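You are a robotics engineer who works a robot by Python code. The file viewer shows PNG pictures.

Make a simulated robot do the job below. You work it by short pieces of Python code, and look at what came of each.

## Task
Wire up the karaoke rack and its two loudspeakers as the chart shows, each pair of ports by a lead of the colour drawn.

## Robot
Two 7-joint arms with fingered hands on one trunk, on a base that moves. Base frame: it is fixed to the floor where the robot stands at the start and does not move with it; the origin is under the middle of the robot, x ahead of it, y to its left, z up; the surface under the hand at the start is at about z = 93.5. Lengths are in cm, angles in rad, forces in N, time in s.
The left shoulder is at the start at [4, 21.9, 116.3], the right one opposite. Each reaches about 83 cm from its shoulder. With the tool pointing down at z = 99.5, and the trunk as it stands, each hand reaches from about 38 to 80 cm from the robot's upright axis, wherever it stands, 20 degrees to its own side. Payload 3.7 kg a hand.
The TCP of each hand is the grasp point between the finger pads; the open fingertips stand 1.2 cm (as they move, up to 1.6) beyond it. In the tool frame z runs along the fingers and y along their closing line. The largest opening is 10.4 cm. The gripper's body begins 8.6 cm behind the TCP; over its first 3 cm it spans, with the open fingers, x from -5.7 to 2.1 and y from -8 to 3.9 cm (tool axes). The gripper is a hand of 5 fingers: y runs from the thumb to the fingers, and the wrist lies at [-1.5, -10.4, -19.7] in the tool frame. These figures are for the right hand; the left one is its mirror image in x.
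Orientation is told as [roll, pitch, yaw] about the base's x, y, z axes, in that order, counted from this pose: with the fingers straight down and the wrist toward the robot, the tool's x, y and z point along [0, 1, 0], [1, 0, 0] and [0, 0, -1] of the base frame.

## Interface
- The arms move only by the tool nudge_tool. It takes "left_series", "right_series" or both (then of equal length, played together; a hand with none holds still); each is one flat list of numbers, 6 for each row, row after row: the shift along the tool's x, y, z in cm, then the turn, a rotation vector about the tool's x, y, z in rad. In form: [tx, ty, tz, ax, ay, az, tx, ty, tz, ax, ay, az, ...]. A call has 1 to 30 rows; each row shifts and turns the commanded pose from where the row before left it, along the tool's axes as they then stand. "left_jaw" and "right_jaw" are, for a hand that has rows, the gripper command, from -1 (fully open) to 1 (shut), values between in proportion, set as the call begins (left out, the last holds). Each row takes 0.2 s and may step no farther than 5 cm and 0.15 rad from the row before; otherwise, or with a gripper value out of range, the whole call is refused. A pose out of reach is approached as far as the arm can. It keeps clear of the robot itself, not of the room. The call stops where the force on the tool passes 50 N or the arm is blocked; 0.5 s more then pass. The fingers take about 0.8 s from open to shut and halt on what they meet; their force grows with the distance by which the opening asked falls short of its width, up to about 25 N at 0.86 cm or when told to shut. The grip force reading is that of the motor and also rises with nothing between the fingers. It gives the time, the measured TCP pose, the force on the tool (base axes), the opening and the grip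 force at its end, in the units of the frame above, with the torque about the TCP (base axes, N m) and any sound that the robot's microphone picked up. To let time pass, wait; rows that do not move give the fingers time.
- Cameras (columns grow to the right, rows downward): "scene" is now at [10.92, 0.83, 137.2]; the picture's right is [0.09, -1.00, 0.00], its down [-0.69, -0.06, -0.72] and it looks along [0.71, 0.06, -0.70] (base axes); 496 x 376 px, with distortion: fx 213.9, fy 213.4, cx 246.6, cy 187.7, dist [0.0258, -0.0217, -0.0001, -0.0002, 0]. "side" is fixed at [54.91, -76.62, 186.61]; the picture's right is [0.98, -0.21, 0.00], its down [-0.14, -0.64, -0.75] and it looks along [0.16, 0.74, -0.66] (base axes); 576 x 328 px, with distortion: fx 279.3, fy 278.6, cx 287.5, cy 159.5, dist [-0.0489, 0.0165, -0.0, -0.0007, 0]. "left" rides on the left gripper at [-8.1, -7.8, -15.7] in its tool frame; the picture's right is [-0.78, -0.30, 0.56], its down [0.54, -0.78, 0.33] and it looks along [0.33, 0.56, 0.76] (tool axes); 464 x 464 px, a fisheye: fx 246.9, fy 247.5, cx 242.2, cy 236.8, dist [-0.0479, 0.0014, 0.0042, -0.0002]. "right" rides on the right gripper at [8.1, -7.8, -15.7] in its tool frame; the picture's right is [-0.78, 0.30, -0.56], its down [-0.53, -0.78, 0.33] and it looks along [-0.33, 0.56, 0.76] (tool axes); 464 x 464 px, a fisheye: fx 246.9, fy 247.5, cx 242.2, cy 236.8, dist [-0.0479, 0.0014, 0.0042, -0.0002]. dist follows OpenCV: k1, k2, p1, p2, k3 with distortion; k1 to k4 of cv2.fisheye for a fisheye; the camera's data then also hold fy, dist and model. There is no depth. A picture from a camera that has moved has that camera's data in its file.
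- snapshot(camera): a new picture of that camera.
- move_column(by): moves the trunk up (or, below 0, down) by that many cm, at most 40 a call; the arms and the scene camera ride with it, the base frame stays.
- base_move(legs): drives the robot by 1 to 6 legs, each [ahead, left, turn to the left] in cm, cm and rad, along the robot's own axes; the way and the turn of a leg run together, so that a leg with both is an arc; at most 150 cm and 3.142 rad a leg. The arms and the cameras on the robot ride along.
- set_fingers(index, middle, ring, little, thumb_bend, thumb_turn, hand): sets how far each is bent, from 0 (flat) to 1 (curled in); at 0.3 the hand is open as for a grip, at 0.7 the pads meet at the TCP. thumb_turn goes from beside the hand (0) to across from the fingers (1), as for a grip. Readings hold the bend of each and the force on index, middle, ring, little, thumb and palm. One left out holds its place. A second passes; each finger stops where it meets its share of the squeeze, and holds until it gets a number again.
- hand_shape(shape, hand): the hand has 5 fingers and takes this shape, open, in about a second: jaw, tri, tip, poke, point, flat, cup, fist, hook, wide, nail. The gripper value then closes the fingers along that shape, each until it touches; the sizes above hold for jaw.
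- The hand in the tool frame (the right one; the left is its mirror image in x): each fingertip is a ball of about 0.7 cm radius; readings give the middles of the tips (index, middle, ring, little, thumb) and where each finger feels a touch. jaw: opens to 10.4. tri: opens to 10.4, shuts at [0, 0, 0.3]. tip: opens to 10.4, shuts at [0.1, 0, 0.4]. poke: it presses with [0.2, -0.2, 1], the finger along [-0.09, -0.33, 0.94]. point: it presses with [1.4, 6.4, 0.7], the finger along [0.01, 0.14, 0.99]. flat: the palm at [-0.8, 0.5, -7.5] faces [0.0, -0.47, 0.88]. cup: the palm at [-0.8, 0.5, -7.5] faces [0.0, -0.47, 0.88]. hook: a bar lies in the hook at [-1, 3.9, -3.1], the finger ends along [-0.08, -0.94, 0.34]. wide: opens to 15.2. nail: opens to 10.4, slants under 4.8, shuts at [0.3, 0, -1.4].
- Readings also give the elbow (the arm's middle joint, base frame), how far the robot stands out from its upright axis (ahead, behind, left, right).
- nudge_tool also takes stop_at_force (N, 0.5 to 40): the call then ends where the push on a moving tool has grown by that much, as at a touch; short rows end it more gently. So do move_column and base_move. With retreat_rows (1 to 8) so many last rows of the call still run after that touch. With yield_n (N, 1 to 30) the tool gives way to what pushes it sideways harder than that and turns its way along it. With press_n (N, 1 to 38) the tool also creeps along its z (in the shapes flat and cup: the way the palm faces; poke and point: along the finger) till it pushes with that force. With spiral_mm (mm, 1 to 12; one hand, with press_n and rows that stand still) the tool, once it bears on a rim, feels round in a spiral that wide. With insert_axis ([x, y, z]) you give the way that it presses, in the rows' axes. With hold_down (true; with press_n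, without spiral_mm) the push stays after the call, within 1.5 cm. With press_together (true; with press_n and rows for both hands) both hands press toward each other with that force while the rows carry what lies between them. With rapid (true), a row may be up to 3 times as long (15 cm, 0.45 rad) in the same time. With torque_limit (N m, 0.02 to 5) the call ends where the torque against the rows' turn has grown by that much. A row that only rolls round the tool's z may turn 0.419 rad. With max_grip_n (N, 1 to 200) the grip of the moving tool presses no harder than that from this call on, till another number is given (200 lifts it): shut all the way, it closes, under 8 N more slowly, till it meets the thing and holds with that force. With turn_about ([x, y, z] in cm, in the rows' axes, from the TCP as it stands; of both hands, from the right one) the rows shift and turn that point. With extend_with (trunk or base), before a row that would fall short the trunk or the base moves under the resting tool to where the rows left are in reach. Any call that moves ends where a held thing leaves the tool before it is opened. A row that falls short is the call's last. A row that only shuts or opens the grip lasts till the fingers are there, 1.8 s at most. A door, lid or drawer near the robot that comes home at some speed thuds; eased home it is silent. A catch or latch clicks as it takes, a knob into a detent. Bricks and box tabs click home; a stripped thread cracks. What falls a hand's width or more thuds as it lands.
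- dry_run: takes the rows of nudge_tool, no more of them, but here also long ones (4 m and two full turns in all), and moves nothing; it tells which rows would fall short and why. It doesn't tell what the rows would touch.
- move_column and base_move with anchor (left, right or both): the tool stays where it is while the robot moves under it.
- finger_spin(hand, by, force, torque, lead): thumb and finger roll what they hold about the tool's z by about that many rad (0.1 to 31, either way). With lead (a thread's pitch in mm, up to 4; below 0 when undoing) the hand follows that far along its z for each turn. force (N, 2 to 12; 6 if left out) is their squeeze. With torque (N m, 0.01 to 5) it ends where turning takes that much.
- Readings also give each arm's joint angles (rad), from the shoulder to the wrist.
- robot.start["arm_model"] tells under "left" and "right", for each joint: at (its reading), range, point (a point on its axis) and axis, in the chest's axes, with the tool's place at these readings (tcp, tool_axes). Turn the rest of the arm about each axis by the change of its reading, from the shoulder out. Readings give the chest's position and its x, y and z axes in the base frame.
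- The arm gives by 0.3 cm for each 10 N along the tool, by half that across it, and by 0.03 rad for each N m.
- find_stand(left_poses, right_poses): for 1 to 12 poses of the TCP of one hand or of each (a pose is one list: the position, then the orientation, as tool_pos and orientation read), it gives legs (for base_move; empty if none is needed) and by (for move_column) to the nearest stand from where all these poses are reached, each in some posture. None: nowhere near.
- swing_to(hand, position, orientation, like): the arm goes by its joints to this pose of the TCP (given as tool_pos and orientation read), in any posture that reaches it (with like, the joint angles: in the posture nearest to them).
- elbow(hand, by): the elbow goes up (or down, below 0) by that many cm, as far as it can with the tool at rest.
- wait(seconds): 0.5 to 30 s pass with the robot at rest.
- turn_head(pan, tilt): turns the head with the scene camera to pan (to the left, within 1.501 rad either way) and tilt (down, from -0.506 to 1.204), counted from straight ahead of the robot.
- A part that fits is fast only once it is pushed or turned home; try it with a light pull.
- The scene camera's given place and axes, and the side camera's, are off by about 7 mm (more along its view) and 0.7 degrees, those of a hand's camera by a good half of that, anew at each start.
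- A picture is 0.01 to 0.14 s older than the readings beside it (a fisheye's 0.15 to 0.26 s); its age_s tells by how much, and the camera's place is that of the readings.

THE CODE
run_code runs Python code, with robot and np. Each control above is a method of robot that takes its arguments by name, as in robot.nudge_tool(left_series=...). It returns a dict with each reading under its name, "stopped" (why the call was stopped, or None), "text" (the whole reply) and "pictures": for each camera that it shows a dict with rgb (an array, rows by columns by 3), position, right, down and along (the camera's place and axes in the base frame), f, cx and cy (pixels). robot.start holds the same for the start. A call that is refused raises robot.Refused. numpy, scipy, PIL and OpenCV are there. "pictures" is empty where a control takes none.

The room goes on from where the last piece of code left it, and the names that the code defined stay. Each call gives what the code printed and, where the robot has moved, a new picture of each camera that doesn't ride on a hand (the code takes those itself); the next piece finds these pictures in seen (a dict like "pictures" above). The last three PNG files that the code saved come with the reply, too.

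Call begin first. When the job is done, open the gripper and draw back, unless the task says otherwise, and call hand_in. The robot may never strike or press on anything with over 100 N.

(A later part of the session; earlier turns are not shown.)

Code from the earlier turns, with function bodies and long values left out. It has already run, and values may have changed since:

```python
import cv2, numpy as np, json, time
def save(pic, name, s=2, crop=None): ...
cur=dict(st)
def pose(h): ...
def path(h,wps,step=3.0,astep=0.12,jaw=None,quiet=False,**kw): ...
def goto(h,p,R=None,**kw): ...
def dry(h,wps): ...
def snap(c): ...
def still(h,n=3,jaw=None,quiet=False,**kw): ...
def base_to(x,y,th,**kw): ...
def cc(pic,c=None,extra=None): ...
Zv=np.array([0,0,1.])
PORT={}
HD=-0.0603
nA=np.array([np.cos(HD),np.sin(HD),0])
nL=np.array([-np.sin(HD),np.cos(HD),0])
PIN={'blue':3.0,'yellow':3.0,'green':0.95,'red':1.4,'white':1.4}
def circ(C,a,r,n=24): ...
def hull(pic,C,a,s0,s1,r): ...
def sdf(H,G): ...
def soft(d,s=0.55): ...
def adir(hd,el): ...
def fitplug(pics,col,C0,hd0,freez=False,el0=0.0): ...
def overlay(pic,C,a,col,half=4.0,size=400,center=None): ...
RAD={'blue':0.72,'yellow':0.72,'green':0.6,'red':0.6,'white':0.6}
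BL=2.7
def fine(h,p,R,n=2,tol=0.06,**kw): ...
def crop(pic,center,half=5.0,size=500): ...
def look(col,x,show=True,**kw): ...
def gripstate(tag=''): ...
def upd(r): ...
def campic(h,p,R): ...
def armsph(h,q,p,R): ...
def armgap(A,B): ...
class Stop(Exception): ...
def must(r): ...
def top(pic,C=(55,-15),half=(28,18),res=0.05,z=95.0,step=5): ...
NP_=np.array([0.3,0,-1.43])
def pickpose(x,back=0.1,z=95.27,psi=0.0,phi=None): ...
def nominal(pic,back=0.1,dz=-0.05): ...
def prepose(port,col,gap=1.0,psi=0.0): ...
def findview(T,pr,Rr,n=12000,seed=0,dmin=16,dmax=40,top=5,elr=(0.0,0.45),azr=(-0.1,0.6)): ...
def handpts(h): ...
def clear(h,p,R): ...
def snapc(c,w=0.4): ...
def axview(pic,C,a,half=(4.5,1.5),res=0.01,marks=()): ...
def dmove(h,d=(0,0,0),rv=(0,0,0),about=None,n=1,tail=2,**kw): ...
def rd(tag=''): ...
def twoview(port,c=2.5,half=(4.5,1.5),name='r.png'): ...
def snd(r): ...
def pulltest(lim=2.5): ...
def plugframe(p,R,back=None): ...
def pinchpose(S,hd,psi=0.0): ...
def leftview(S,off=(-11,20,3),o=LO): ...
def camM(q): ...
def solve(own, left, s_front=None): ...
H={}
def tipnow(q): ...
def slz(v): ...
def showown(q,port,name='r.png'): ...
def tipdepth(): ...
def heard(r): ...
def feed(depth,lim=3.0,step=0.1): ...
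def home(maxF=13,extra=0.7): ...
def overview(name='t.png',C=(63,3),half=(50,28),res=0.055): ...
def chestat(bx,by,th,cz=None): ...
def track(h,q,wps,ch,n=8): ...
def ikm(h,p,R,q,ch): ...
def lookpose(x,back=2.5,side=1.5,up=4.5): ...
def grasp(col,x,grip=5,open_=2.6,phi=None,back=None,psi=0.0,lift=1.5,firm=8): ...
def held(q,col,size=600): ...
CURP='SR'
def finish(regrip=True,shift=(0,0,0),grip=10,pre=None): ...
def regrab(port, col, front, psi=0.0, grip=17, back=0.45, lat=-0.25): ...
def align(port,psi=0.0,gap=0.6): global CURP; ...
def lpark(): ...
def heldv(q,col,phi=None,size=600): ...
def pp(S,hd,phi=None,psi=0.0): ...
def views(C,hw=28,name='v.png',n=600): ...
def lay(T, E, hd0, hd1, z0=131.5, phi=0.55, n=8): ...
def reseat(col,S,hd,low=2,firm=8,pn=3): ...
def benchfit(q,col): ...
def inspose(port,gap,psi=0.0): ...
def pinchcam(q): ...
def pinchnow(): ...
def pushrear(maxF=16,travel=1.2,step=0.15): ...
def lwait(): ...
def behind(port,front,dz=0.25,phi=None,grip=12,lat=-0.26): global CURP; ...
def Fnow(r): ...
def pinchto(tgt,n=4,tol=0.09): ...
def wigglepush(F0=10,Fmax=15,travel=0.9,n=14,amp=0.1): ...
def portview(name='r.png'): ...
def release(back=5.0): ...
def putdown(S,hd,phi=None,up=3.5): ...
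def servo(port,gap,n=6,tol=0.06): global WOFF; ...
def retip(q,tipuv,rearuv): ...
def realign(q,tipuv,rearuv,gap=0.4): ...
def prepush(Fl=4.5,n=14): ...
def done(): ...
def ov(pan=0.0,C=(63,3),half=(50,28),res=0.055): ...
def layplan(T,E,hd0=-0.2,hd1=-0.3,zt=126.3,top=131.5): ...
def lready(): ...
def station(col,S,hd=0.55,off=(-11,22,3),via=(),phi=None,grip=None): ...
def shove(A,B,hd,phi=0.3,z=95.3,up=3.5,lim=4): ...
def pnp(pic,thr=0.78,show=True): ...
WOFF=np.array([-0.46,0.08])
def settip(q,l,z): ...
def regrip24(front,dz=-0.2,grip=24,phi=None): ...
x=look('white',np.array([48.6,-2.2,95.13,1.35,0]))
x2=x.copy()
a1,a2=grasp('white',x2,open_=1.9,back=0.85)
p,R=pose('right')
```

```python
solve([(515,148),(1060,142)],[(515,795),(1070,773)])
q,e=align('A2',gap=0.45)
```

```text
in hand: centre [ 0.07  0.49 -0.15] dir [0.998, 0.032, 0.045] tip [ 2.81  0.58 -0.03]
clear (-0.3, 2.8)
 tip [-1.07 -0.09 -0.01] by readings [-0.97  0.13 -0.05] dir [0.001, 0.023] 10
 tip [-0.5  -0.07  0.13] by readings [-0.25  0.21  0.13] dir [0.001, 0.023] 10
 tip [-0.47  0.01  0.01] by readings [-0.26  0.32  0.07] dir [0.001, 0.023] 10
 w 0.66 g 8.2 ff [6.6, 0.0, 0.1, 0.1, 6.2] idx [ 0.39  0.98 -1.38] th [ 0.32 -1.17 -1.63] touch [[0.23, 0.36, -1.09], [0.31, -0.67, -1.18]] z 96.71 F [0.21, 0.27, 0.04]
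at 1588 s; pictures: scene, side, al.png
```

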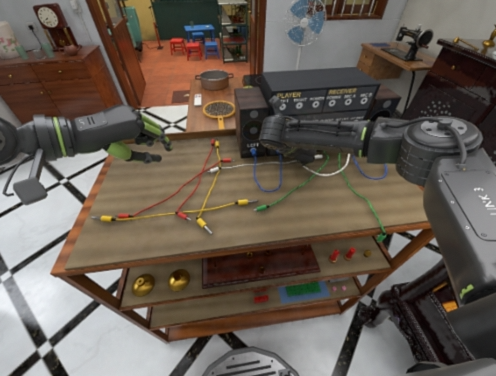

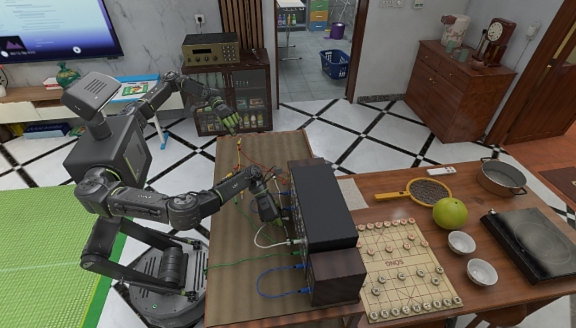

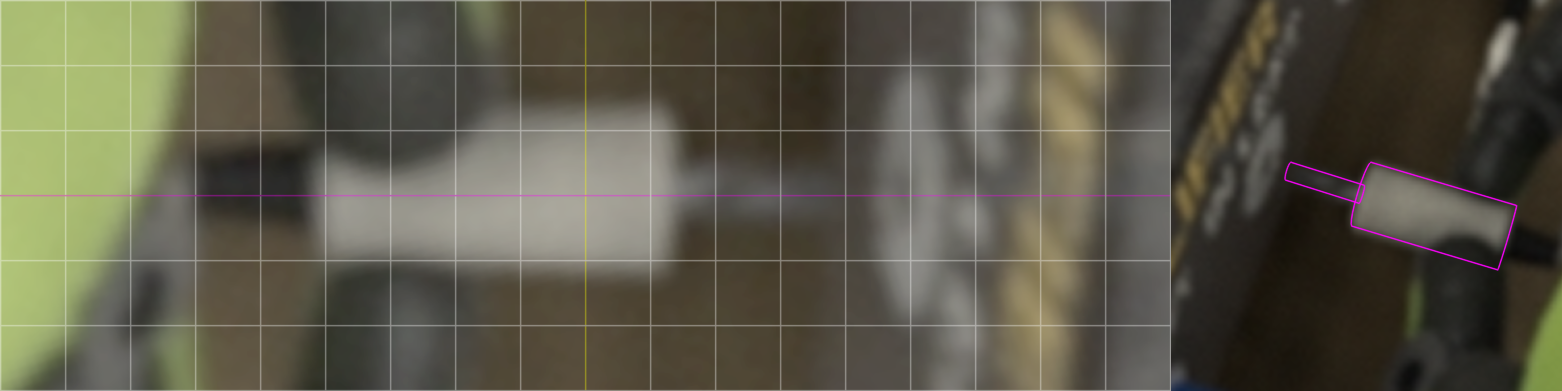

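```python
def insert():
    col=H['col']; L=PIN[col]
    r=feed({0.95:0.55,1.4:0.65,3.0:1.7}[L],lim=2.0,step=0.08 if L<2 else 0.1); e=tipdepth()
    if e[0]<0.24: print('did not enter'); gripstate(); q=snapc('right'); showown(q,CURP,'al.png'); return False
    r=still('right',4,jaw=1,max_grip_n=22,quiet=True); snd(r)
    st=prepush(Fl=5.5); e=tipdepth()
    if st!='snap':
        if e[0]<{0.95:0.42,1.4:0.6,3.0:1.5}[L]: print('too shallow'); gripstate(); portview(); return False
        regrip24(min(e[0]-L-0.08,-0.3)); ok=wigglepush(F0=11.5,travel=L-e[0]+0.75,n=18)
        if not ok: gripstate(); portview(); return False
    done(); return True
print(insert())
```

```text
feed [ 0.39  0.03 -0.13] F [-0.79  0.47  0.17] stopped
  pre [ 0.48 -0.07 -0.06] F [-0.54 -1.38  0.25] g 9.7
  pre [ 0.68  0.08 -0.02] F [-1.81 -0.03  0.18] g 9.9
  pre [ 0.78 -0.04 -0.08] F [-1.68 -0.21  0.28] g 9.3
  pre [ 0.75 -0.07 -0.08] F [-4.17 -0.26  0.11] g 21.5
  pre [ 0.77 -0.1  -0.07] F [-5.42  0.01 -0.02] g 22.2
  pre [ 0.96 -0.21 -0.12] F [-7.86  0.28  0.73] g 21.9
open w 1.72 g 0.0 ff [0.0, 0.0, 0.1, 0.1, 0.0] idx [ 0.25  1.65 -1.33] th [ 0.32 -1.63 -1.52] touch [] z 96.62 F [-0.59, -0.28, 0.46]
  pinch [-2.43 -0.33 -0.07] readings [-1.95 -0.26 -0.09]
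  pinch [-2.37 -0.28 -0.23] readings [-1.96 -0.31 -0.24]
regrip w 0.52 g 23.9 ff [20.9, 0.0, 0.0, 0.0, 20.4] idx [ 0.46  0.86 -1.37] th [ 0.29 -1.14 -1.64] touch [[0.4, 0.48, -1.29], [0.3, -0.71, -1.44]] z 96.24 F [0.02, -0.18, -0.02]
   [ 0.2 -0.   0. ] t 0.03 F [-2.76 -0.89 -0.24] w 0.49 g 24.2 z 96.23
   [ 0.2 -0.   0. ] t 0.17 F [-5.52 -1.35  0.07] w 0.54 g 24.1 z 96.32
   [ 0.2 -0.   0. ] t 0.42 F [-6.51 -2.06  0.59] w 0.55 g 24.2 z 96.33
   [0.2 0.  0. ] t 0.36 F [-9.89 -2.55  1.24] w 0.54 g 24.0 z 96.35
   [ 0.1 -0.   0. ] t 0.38 F [-10.88  -2.27   1.08] w 0.54 g 24.6 z 96.35
   [0.  0.  0.1] t 0.41 F [-10.79  -1.42   0.29] w 0.54 g 23.5 z 96.38
   [0.  0.  0.1] t 0.50 F [-9.36 -1.42 -0.43] w 0.51 g 24.0 z 96.41
   [ 0.1 -0.   0. ] t 0.53 F [-10.    -1.54   0.08] w 0.51 g 24.0 z 96.41
   [ 0.1 -0.   0. ] t 0.55 F [-11.04  -1.76   0.02] w 0.51 g 24.0 z 96.41
   [ 0.   0.  -0.1] t 0.54 F [-11.7   -2.14   0.8 ] w 0.54 g 24.0 z 96.5
   [-0.  -0.1  0. ] t 0.56 F [-11.51  -1.41   0.3 ] w 0.54 g 24.0 z 96.51
   [0.  0.1 0. ] t 0.56 F [-11.83  -1.69   1.21] w 0.56 g 23.8 z 96.5
   [0.  0.1 0. ] t 0.56 F [-12.04  -2.34   1.26] w 0.56 g 24.0 z 96.5
   [-0.  -0.1  0. ] t 0.56 F [-11.88  -1.98   1.17] w 0.56 g 24.1 z 96.5
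   [ 0.   0.  -0.1] t 0.58 F [-11.79  -2.24   2.5 ] w 0.57 g 23.7 z 96.47
   [ 0.   0.  -0.1] t 0.58 F [-11.39  -2.27   2.65] w 0.57 g 24.2 z 96.47
   [0.  0.  0.1] t 0.55 F [-8.91 -1.33  1.78] w 0.57 g 24.1 z 96.47
   [0.1 0.  0. ] t 0.67 F [-12.91  -1.85   2.51] w 0.57 g 24.0 z 96.35
 w 0.57 g 24.0 ff [24.5, 0.0, 0.1, 0.0, 23.2] idx [ 0.43  0.9  -1.33] th [ 0.11 -1.13 -1.67] touch [[0.46, 0.47, -1.26], [0.22, -0.69, -1.49]] z 96.35 F [-13.0, -1.07, 2.51]
pinch [-1.48 -0.32 -0.23] [-1.12 -0.24 -0.2 ] (7, array([-0.32, -0.04]), np.float64(0.24))
False
at 1630 s; pictures: scene, side, r.png
```

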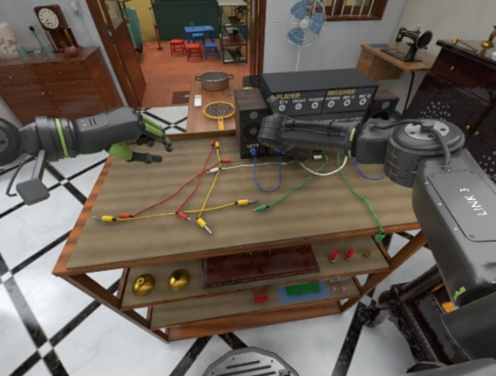

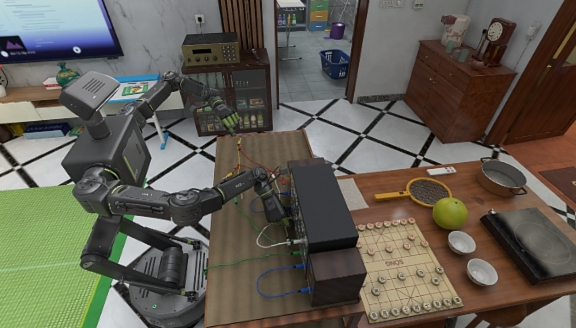

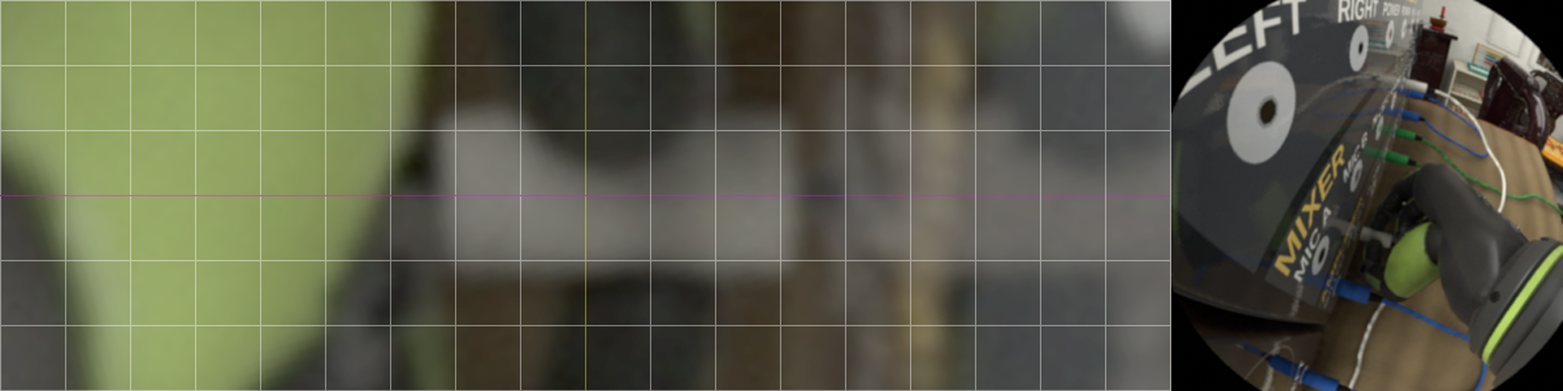

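```python
def wigglepush(F0=11,Fmax=16,travel=0.9,n=16,amp=0.1):
    s0=pose('right')[0]@nA; pat=[(0,1),(0,-1),(-1,0),(1,0),(0,-1),(0,1),(1,0),(-1,0)]; k=0
    F=Fnow(cur)
    for i in range(n):
        side=np.sign(F[1:])*np.clip(np.abs(F[1:])*0.07,0.09,0.14)*(np.abs(F[1:])>0.9); d=side[0]*nL+side[1]*Zv
        if -F[0]<F0-1.5: d=d+nA*float(np.clip((F0+F[0])*0.04,0.1,0.22))
        elif not side.any():
            a,b=pat[k%len(pat)]; k+=1; d=amp*(a*nL+b*Zv)
        r=dmove('right',d=d,n=2,tail=3); snd(r); F=Fnow(r); t=pose('right')[0]@nA-s0
        print('  ',slz(d),'t %.2f'%t,'F',F)
        if heard(r): return True
        if r['stopped'] or -F[0]>Fmax or t>travel or np.abs(F[1:]).max()>5: print('ended',r['stopped']); return False
    return False
def regrip24(front,dz=-0.2,grip=25,phi=None,back=0.85,lat=-0.3):
    col=H['col']; F=Fnow(cur)
    if F[0]<-2: dmove('right',d=max(-0.35,F[0]*0.025)*nA,n=1,tail=1)
    r=still('right',3,jaw=1-(2*RAD[col]+0.5)/5.2,quiet=True); snd(r)
    p,R=pose('right'); S=p+R@NP_; phi=(0.55 if CURP[0] in 'AS' else 0.6) if phi is None else phi
    s=front-BL/2-back; e=slz(S+np.r_[WOFF,0]-PORT[CURP])
    must(goto('right',*pp(S+nA*(s-e[0])+nL*(lat-e[1])*0.5+Zv*(dz-e[2])*0.5,HD,phi),step=0.4,astep=0.05,quiet=True))
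    pinchto((s,lat,dz),n=3,tol=0.1)
    r=still('right',5,jaw=1,max_grip_n=8,quiet=True); snd(r)
    r=still('right',4,jaw=1,max_grip_n=grip,quiet=True); snd(r); gripstate('regrip')
regrip24(-0.37); ok=wigglepush(F0=12,travel=0.9); print(ok); gripstate()
q=done() if ok else portview()
```

```text
pinch [-2.29 -0.02 -0.16] readings [-1.91 -0.19 -0.13]
  pinch [-2.59 -0.29 -0.22] readings [-2.22 -0.35 -0.26]
regrip w 0.39 g 13.1 ff [14.1, 0.0, 0.0, 0.0, 12.6] idx [ 0.43  0.8  -1.27] th [ 0.33 -1.25 -1.47] touch [[0.64, 0.37, -1.27], [0.29, -0.76, -1.59]] z 96.3 F [-0.91, -0.66, 0.12]
   [0.22 0.   0.  ] t 0.15 F [-4.43 -1.46 -0.06]
   [ 0.22 -0.1   0.  ] t 0.19 F [-7.51 -0.09 -0.04]
   [ 0.18 -0.    0.  ] t 0.34 F [-11.12   0.43  -0.11]
   [0.  0.  0.1] t 0.35 F [-11.83  -0.79  -0.12]
   [ 0.   0.  -0.1] t 0.34 F [-9.82 -0.14  0.25]
   [ 0.1 -0.   0. ] t 0.44 F [-13.3   -0.15   0.09]
   [-0.  -0.1  0. ] t 0.46 F [-14.25   0.42  -0.11]
   [0.  0.1 0. ] t 0.45 F [-13.05  -0.19  -0.43]
   [ 0.   0.  -0.1] t 0.40 F [-14.33  -0.17  -0.19]
   [0.  0.  0.1] t 0.39 F [-12.76  -0.66   0.01]
   [0.  0.1 0. ] t 0.39 F [-12.45  -1.54   0.21]
   [ 0.   -0.11  0.  ] t 0.40 F [-12.26  -1.    -0.25]
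   [-0.   -0.09 -0.  ] t 0.41 F [-11.45   0.32   0.08]
   [-0.  -0.1  0. ] t 0.42 F [-11.71   1.82   0.12]
   [-0.    0.13  0.  ] t 0.43 F [-11.98   0.96   0.17]
   [0.   0.09 0.  ] t 0.44 F [-10.32  -0.81  -0.14]
False
 w 0.43 g 25.1 ff [24.4, 0.0, 0.0, 0.1, 23.8] idx [ 0.39  0.73 -1.39] th [ 0.1  -1.23 -1.64] touch [[0.39, 0.43, -1.47], [0.23, -0.66, -1.68]] z 96.13 F [-10.35, -0.19, -0.14]
pinch [-2.15 -0.19 -0.27] [-1.79 -0.27 -0.42] (8, array([-0.29,  0.08]), np.float64(0.19))
at 1657 s; pictures: scene, side, r.png
```

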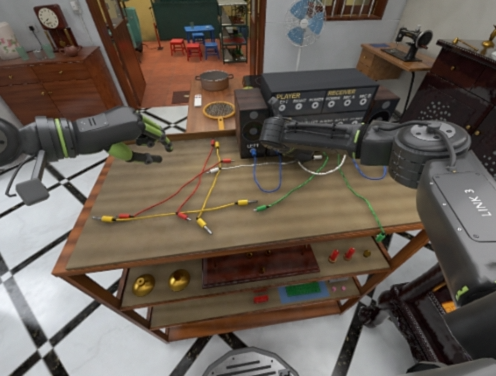

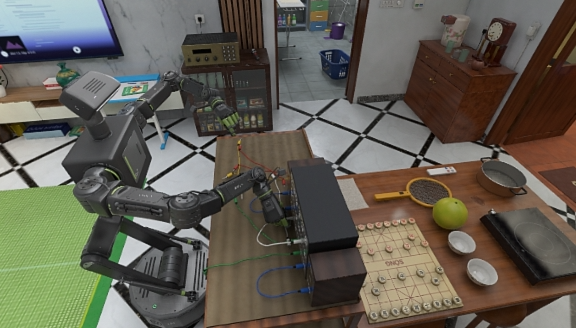

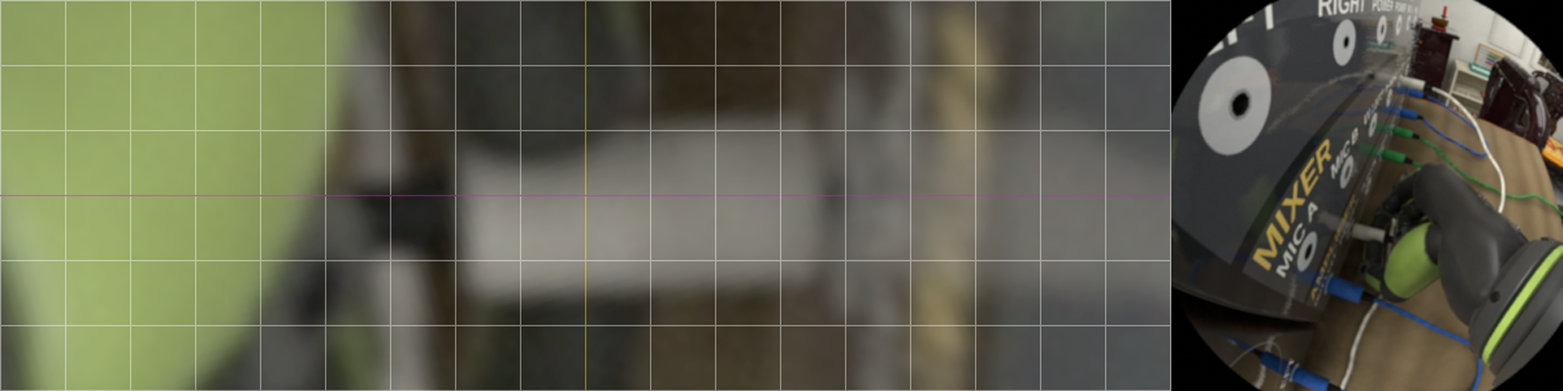

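```python
dmove('right',d=-0.3*nA,n=1,tail=1); r=still('right',4,jaw=1-1.75/5.2,quiet=True); snd(r); gripstate()
dmove('right',d=-1.0*nA+0.2*Zv,n=2,tail=2); upd(robot.wait(seconds=0.5)); q=portview()
```

```text
w 1.84 g 0.0 ff [0.0, 1.7, 0.0, 0.0, 2.3] idx [ 0.39  1.59 -1.27] th [ 0.25 -1.7  -1.47] touch [[-0.84, -0.02, -2.51], [0.15, -4.69, -1.74]] z 96.22 F [-1.3, -0.78, 1.19]
pinch [-3.08 -0.35 -0.4 ] [-2.71 -0.31 -0.29] (9, array([-0.33, -0.  ]), np.float64(0.15))
at 1662 s; pictures: scene, side, r.png
```

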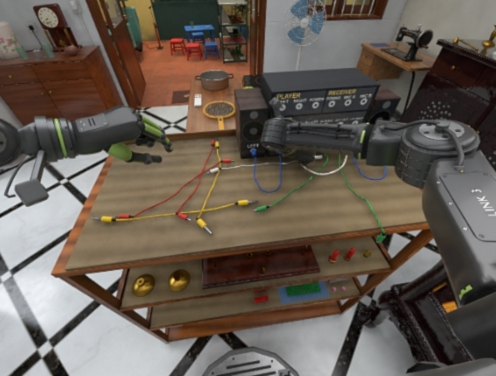

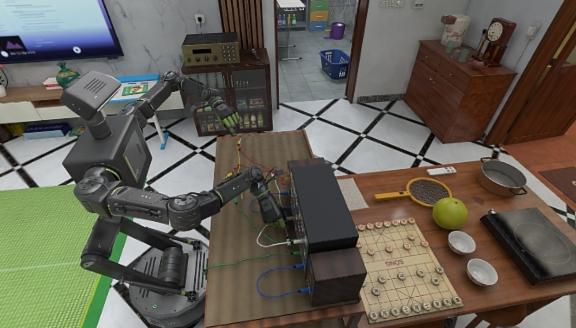

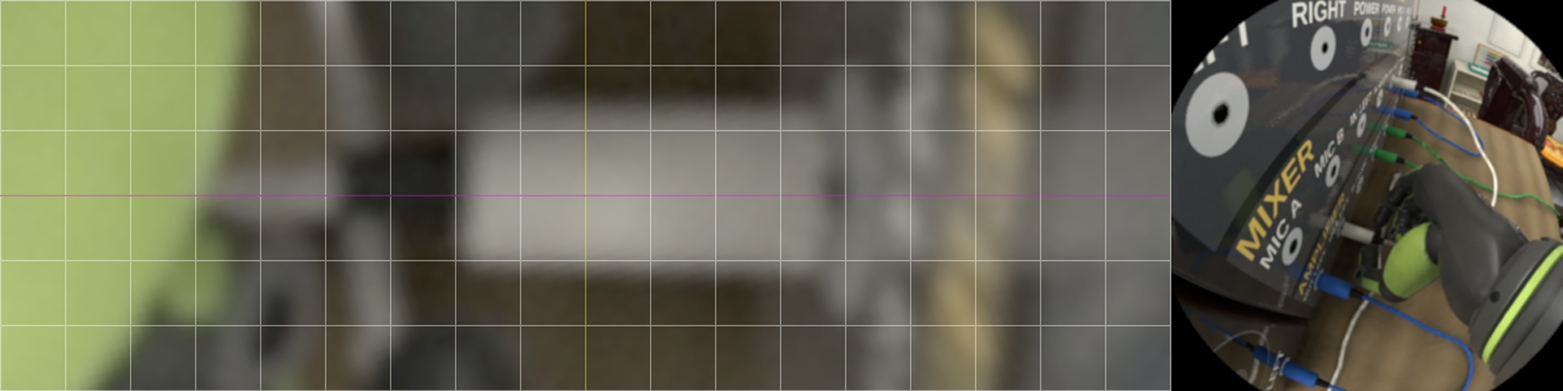

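```python
regrip24(-0.18,dz=-0.02,back=0.7,lat=-0.35); ok=wigglepush(F0=12,travel=0.8); print(ok); gripstate()
q=done() if ok else portview()
```

```text
pinch [-2.11 -0.44 -0.13] readings [-1.78 -0.38 -0.14]
  pinch [-2.26 -0.27 -0.04] readings [-1.74 -0.25  0.02]
regrip w 0.44 g 25.7 ff [21.9, 0.0, 0.0, 0.0, 21.9] idx [ 0.4   0.85 -1.32] th [ 0.26 -1.16 -1.5 ] touch [[0.38, 0.43, -1.06], [0.43, -0.79, -1.1]] z 96.58 F [-0.09, 0.43, 0.44]
   [0.22 0.   0.  ] t 0.02 F [-5.01 -0.36  0.62]
   [0.22 0.   0.  ] t 0.05 F [-9.28  0.16  0.69]
   [0.11 0.   0.  ] t 0.09 F [-10.02   0.16   0.84]
   [ 0.1 -0.   0. ] t 0.12 F [-12.29   0.55   0.89]
   [0.  0.  0.1] t 0.13 F [-8.98 -0.3  -0.5 ]
   SOUND ['heard: snap']
   [ 0.12 -0.    0.  ] t 0.30 F [-9.32  0.27 -0.67]
True
 w 0.39 g 24.6 ff [24.3, 0.1, 0.0, 0.1, 24.1] idx [ 0.4   0.85 -1.32] th [ 0.13 -1.25 -1.59] touch [[0.42, 0.41, -0.92], [0.32, -0.69, -1.19]] z 96.75 F [-9.29, 0.83, -0.67]
pull s,l,z [-1.   -0.24 -1.31] rot [-0.003, 0.003, 0.003] F [3.52, -0.51, -1.09] None
open w 1.89 g 0.0 ff [0.0, 0.0, 0.1, 0.0, 0.6] idx [ 0.32  1.65 -1.34] th [ 0.14 -1.69 -1.53] touch [[-0.23, -4.71, -1.78]] z 96.74 F [-0.02, -0.08, -0.34]
pinch [-7.7  -0.08  2.98] [-7.33 -0.11  2.82] (12, array([-0.34,  0.01]), np.float64(0.06))
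at 1683 s; pictures: scene, side, r.png
```

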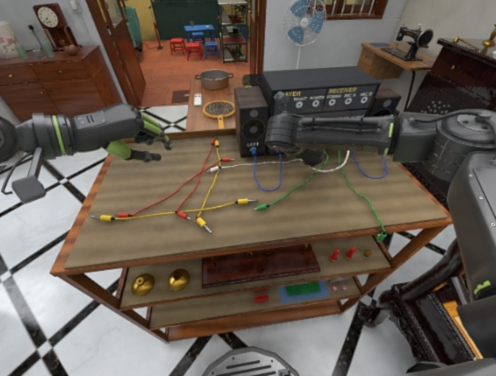

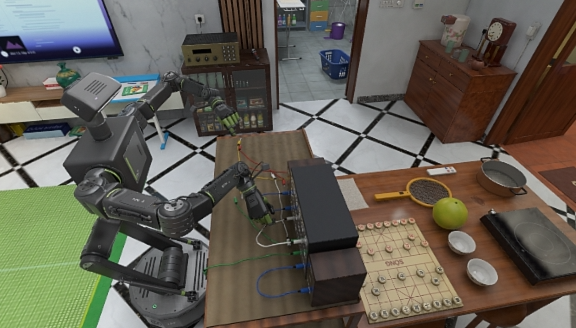

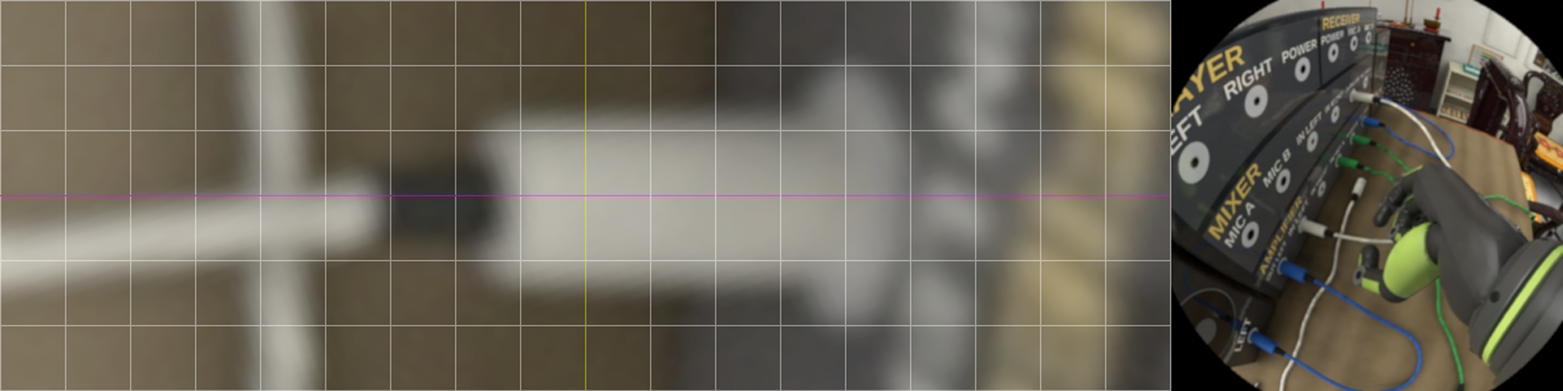

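```python
def wigglepush(F0=12,Fmax=16.5,travel=0.9,n=16,amp=0.1):
    s0=pose('right')[0]@nA; pat=[(0,1),(1,0),(-1,0),(0,-1),(-1,0),(1,0),(0,1),(0,-1)]; k=0
    F=Fnow(cur)
    for i in range(n):
        G=F[1:]-np.array([0.2,-0.45]); side=np.sign(G)*np.clip(np.abs(G)*0.07,0.09,0.14)*(np.abs(G)>0.9); d=side[0]*nL+side[1]*Zv
        if -F[0]<F0-1.5: d=d+nA*float(np.clip((F0+F[0])*0.04,0.1,0.22))
        elif not side.any():
            a,b=pat[k%len(pat)]; k+=1; d=amp*(a*nL+b*Zv)
        r=dmove('right',d=d,n=2,tail=3); snd(r); F=Fnow(r); t=pose('right')[0]@nA-s0
        print('  ',slz(d),'t %.2f'%t,'F',F)
        if heard(r): return True
        if r['stopped'] or -F[0]>Fmax or t>travel or np.abs(F[1:]).max()>5: print('ended',r['stopped']); return False
    return False
regrip24.__defaults__=(-0.08,25,None,0.75,-0.3)
p,R=pose('right'); must(path('right',[(p+np.array([-5,-2,9]),R),pp((50,-34,112),0.4)],step=2.5,quiet=True))
lpark(); q=ov(0.0)
```

```text
at 1692 s; pictures: scene, side, t.png
```

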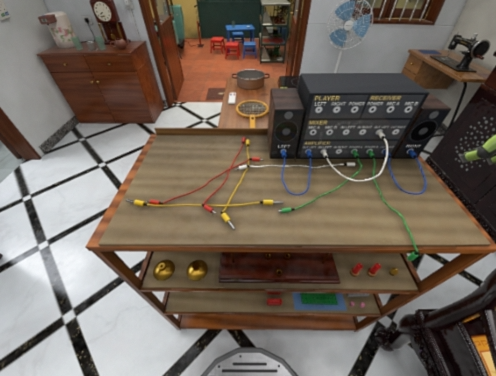

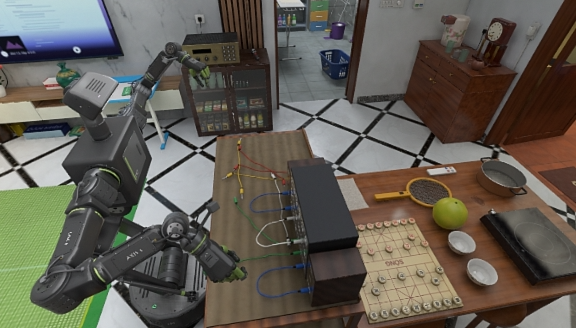

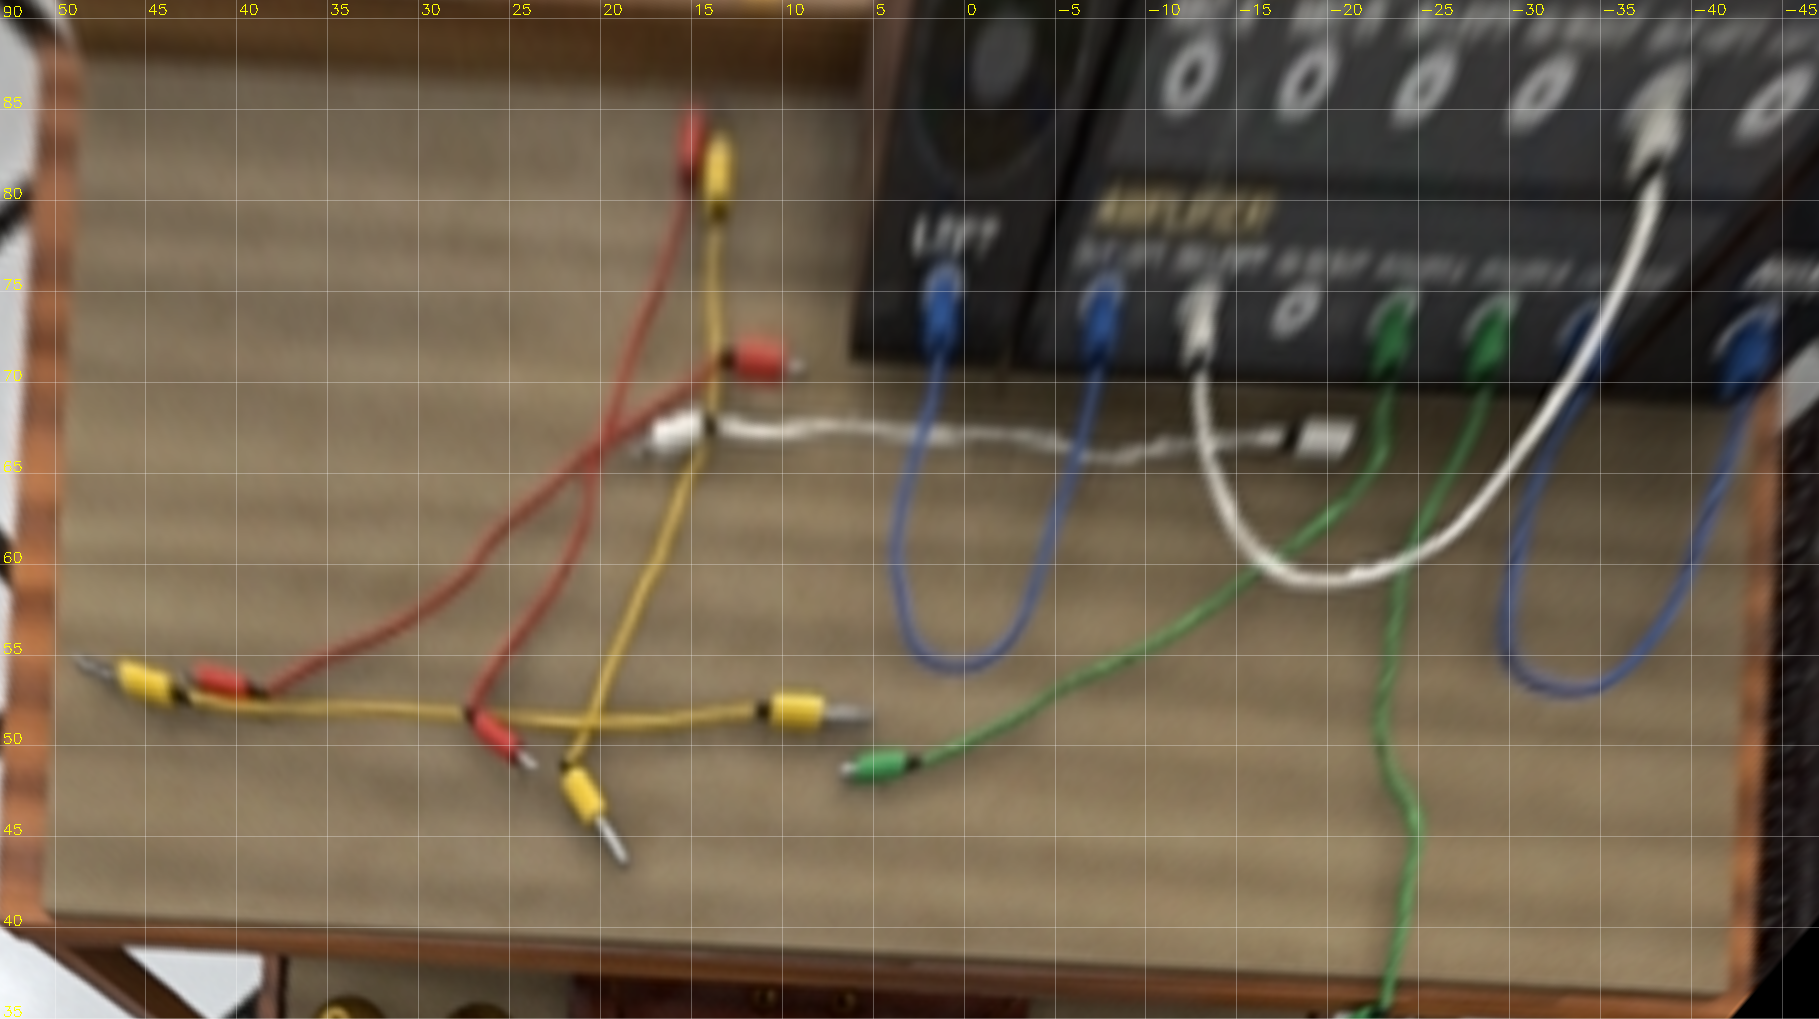

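```python
must(path('right',[pp((48,-12,112),0.9),pp((48,0,106),0.9)],step=3,quiet=True))
base_to(3.7,42,-0.054); print(cur['robot x, y, heading'])
x=look('red',np.array([50.5,25.8,95.13,0.9,0]))
```

```text
base [3.5, 42.52, -0.05] None [50.1, 31.8, 62.0, 52.2]
[3.5, 42.52, -0.05]
plug [50.79 25.64 95.13  0.88  0.  ] 0.139
at 1700 s; pictures: scene, side, look.png
```

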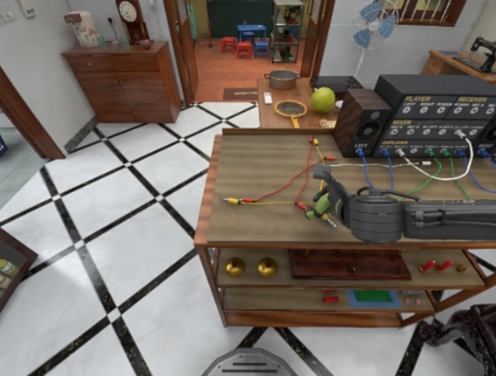

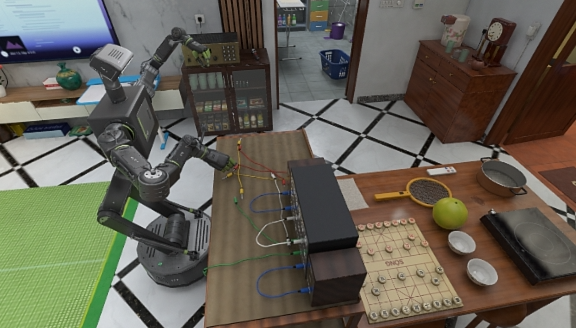

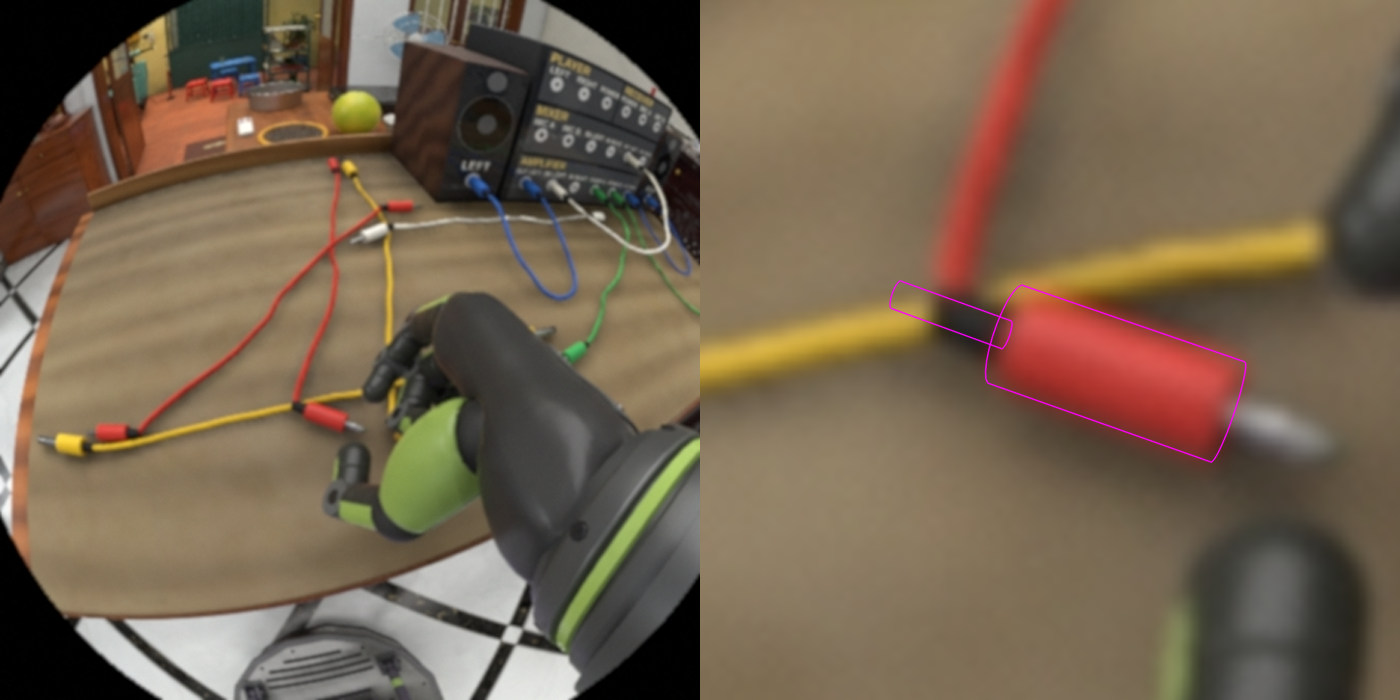

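```python
a1,a2=grasp('red',x,phi=0.15,back=0.6,open_=1.9,lift=1.2,firm=7)
wps=[pp((49,27,97),0.5,0.2),pp((46,29.5,97),0.1,0.25),pp((44.2,30.5,96.8),-0.2,0.25)]
r=dry('right',wps); must(path('right',wps,step=0.8,astep=0.08,quiet=True)); gripstate()
_=views((50,28,96),hw=18)
```

```text
down [0.02 0.14 0.3 ] None
press w 1.94 g 0.2 ff [0.0, 0.0, 0.0, 0.0, 0.0] idx [ 0.27  1.68 -1.36] th [ 0.27 -1.65 -1.47] touch [] z 94.08 F [0.79, -0.51, 1.6]
shut w 0.65 g 5.5 ff [4.3, 0.0, 0.0, 0.1, 4.5] idx [ 0.42  0.85 -1.36] th [ 0.25 -1.18 -1.55] touch [[0.3, 0.4, -1.05], [0.34, -0.72, -1.37]] z 94.05 F [0.14, -1.36, 2.1]
firm w 0.56 g 6.6 ff [5.9, 0.0, 0.0, 0.0, 6.1] idx [ 0.3   0.92 -1.35] th [ 0.33 -1.21 -1.53] touch [[0.09, 0.37, -0.96], [0.13, -0.67, -1.19]] z 93.98 F [0.44, -0.31, 1.96]
lifted w 0.61 g 6.9 ff [5.6, 0.0, 0.0, 0.0, 6.0] idx [ 0.3   0.92 -1.35] th [ 0.33 -1.21 -1.53] touch [[0.06, 0.39, -1.05], [0.19, -0.81, -1.24]] z 95.14 F [-0.05, -0.24, -0.11]
right hand would fall short: row 2, 3 (row 2: joint 6, 7 at its end (1 is at the shoulder); short by 0.6 cm and 0.052 rad; another posture of the arm reaches the last pose; with extend_with the robot looks for a place from which the rows are in reach)
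right fingertips at the last pose, as now bent (base frame): [[44.1, 29.6, 96.8], [42.1, 31.1, 101.0], [40.4, 31.8, 101.1], [39.2, 32.1, 101.3], [44.5, 31.7, 97.0]]
 w 0.61 g 6.9 ff [5.8, 0.0, 0.1, 0.0, 6.0] idx [ 0.3   0.92 -1.35] th [ 0.33 -1.21 -1.53] touch [[0.05, 0.4, -1.02], [0.16, -0.67, -1.18]] z 95.59 F [-0.05, -0.24, -0.11]
at 1713 s; pictures: scene, side, v.png
```

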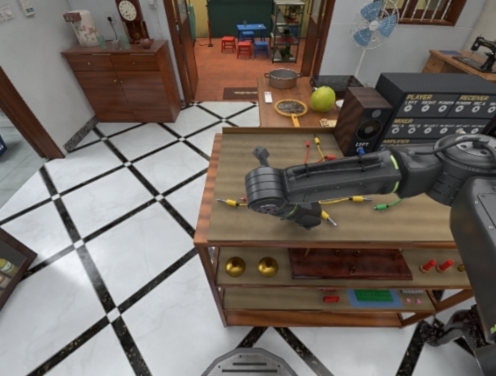

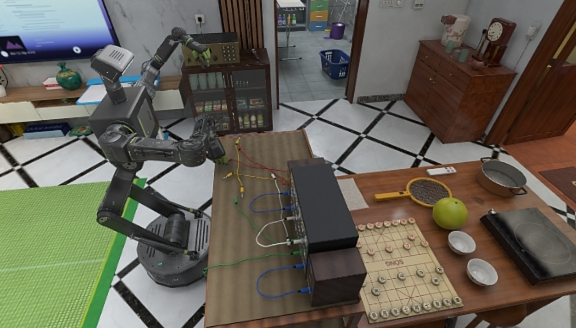

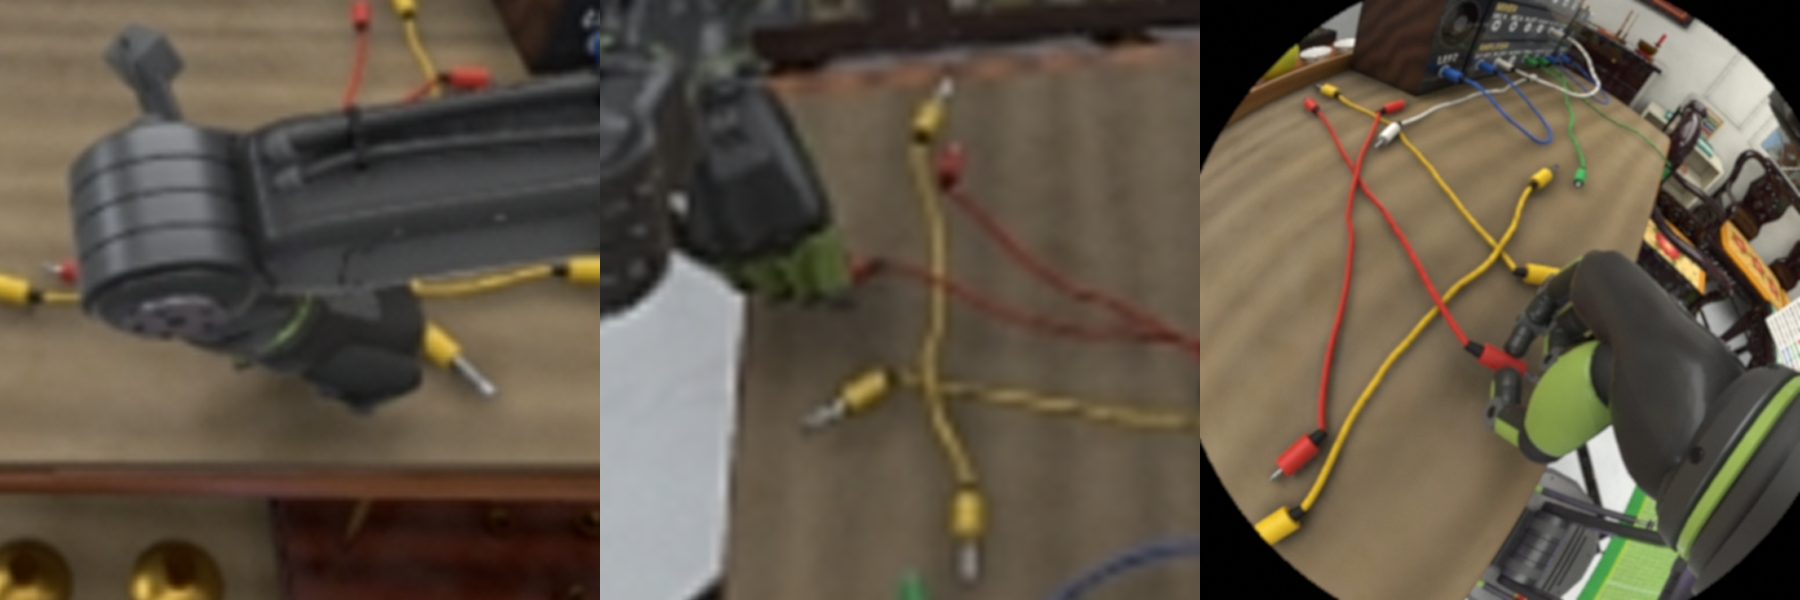

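```python
p,R=pose('right'); S=p+R@NP_; hd=np.arctan2(R[1,0],R[0,0]); print(S,hd)
r=goto('right',p+[0,0,95.35-S[2]],R,step=0.2,stop_at_force=3,quiet=True); print(pose('right')[0]+pose('right')[1]@NP_,r['stopped'])
still('right',3,jaw=0.55,quiet=True); p,R=pose('right'); must(goto('right',p+[0.5,0,5],R,step=1.0,quiet=True))
must(path('right',[pp((47,29,103),0.9),pp((47,29,103),2.3)],step=2,quiet=True))
x=look('red',np.array([*(S[:2]+0.6*adir(hd,0)[:2]),95.13,hd+np.pi,0]))
```

```text
[46.58 29.14 97.05] 0.15231531166744472
[46.55 29.11 95.34] None
plug [47.03 29.45 95.13  3.29  0.  ] 0.071
at 1726 s; pictures: scene, side, look.png
```

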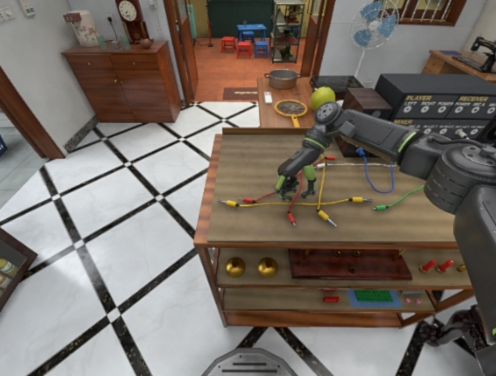

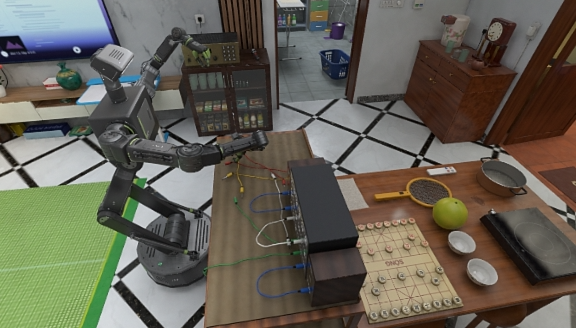

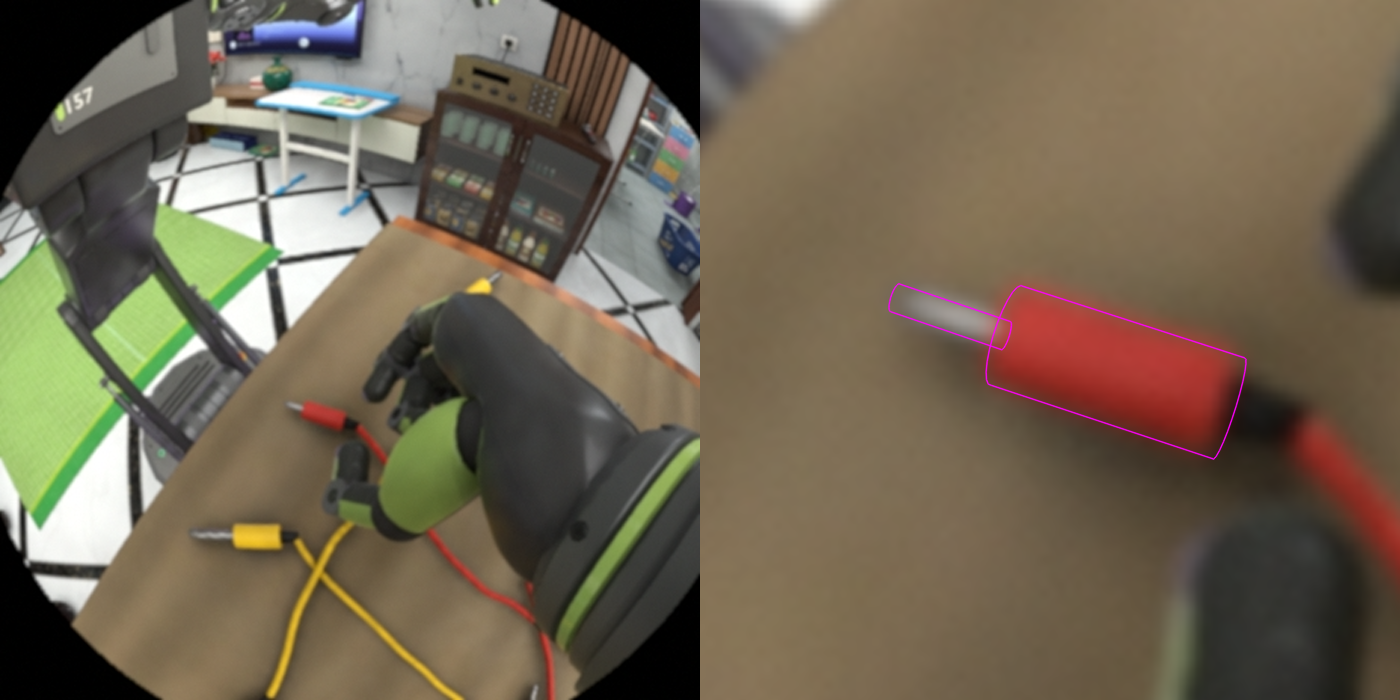

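```python
a1,a2=grasp('red',x,phi=0.48,back=0.9,open_=2.1)
if cur['right_finger_force']<5: still('right',4,jaw=1,max_grip_n=18,quiet=True); gripstate('18')
save(np.hstack([heldv(a1,'red',0.48),heldv(cc(snap('right')),'red',0.48)]),'r.png',0.7)
```

```text
down [-0.12 -0.11  0.08] None
press w 2.17 g 0.1 ff [2.3, 0.0, 0.0, 0.0, 1.6] idx [ 0.17  1.8  -1.38] th [ 0.28 -1.86 -1.55] touch [[-0.28, 2.11, -0.7], [-0.09, -2.08, -0.77]] z 93.77 F [-0.12, 0.02, 1.37]
shut w 0.71 g 2.9 ff [4.0, 0.0, 0.0, 0.0, 3.1] idx [ 0.26  0.98 -1.44] th [ 0.25 -1.27 -1.53] touch [[0.04, 0.7, -1.12], [0.24, -0.63, -1.41]] z 93.76 F [0.05, -0.19, 2.12]
firm w 0.72 g 6.7 ff [5.0, 0.0, 0.1, 0.0, 4.2] idx [ 0.39  0.91 -1.4 ] th [ 0.34 -1.29 -1.59] touch [[0.27, 0.62, -1.26], [0.34, -0.63, -1.38]] z 93.72 F [-0.01, 0.1, 2.11]
shut w 0.71 g 5.1 ff [5.6, 0.0, 0.0, 0.0, 4.5] idx [ 0.34  0.85 -1.46] th [ 0.26 -1.24 -1.44] touch [[0.05, 0.67, -1.1], [0.25, -0.85, -1.33]] z 93.73 F [0.22, 0.01, 2.21]
firm w 0.58 g 8.2 ff [8.3, 0.0, 0.1, 0.1, 7.4] idx [ 0.34  0.85 -1.46] th [ 0.26 -1.24 -1.44] touch [[0.26, 0.52, -1.3], [0.41, -0.85, -1.29]] z 93.73 F [0.07, 0.59, 2.81]
lifted w 0.55 g 3.7 ff [3.7, 0.1, 0.1, 0.1, 3.7] idx [ 0.24  0.92 -1.32] th [ 0.26 -1.24 -1.44] touch [[0.33, 0.32, -1.25], [0.28, -0.7, -1.3]] z 95.22 F [0.3, -0.11, 0.08]
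18 w 0.44 g 7.9 ff [6.8, 0.0, 0.1, 0.0, 6.8] idx [ 0.36  0.82 -1.39] th [ 0.26 -1.24 -1.44] touch [[0.33, 0.39, -1.2], [0.31, -0.79, -1.27]] z 95.22 F [-0.21, -0.03, -0.14]
at 1743 s; pictures: scene, side, r.png
```

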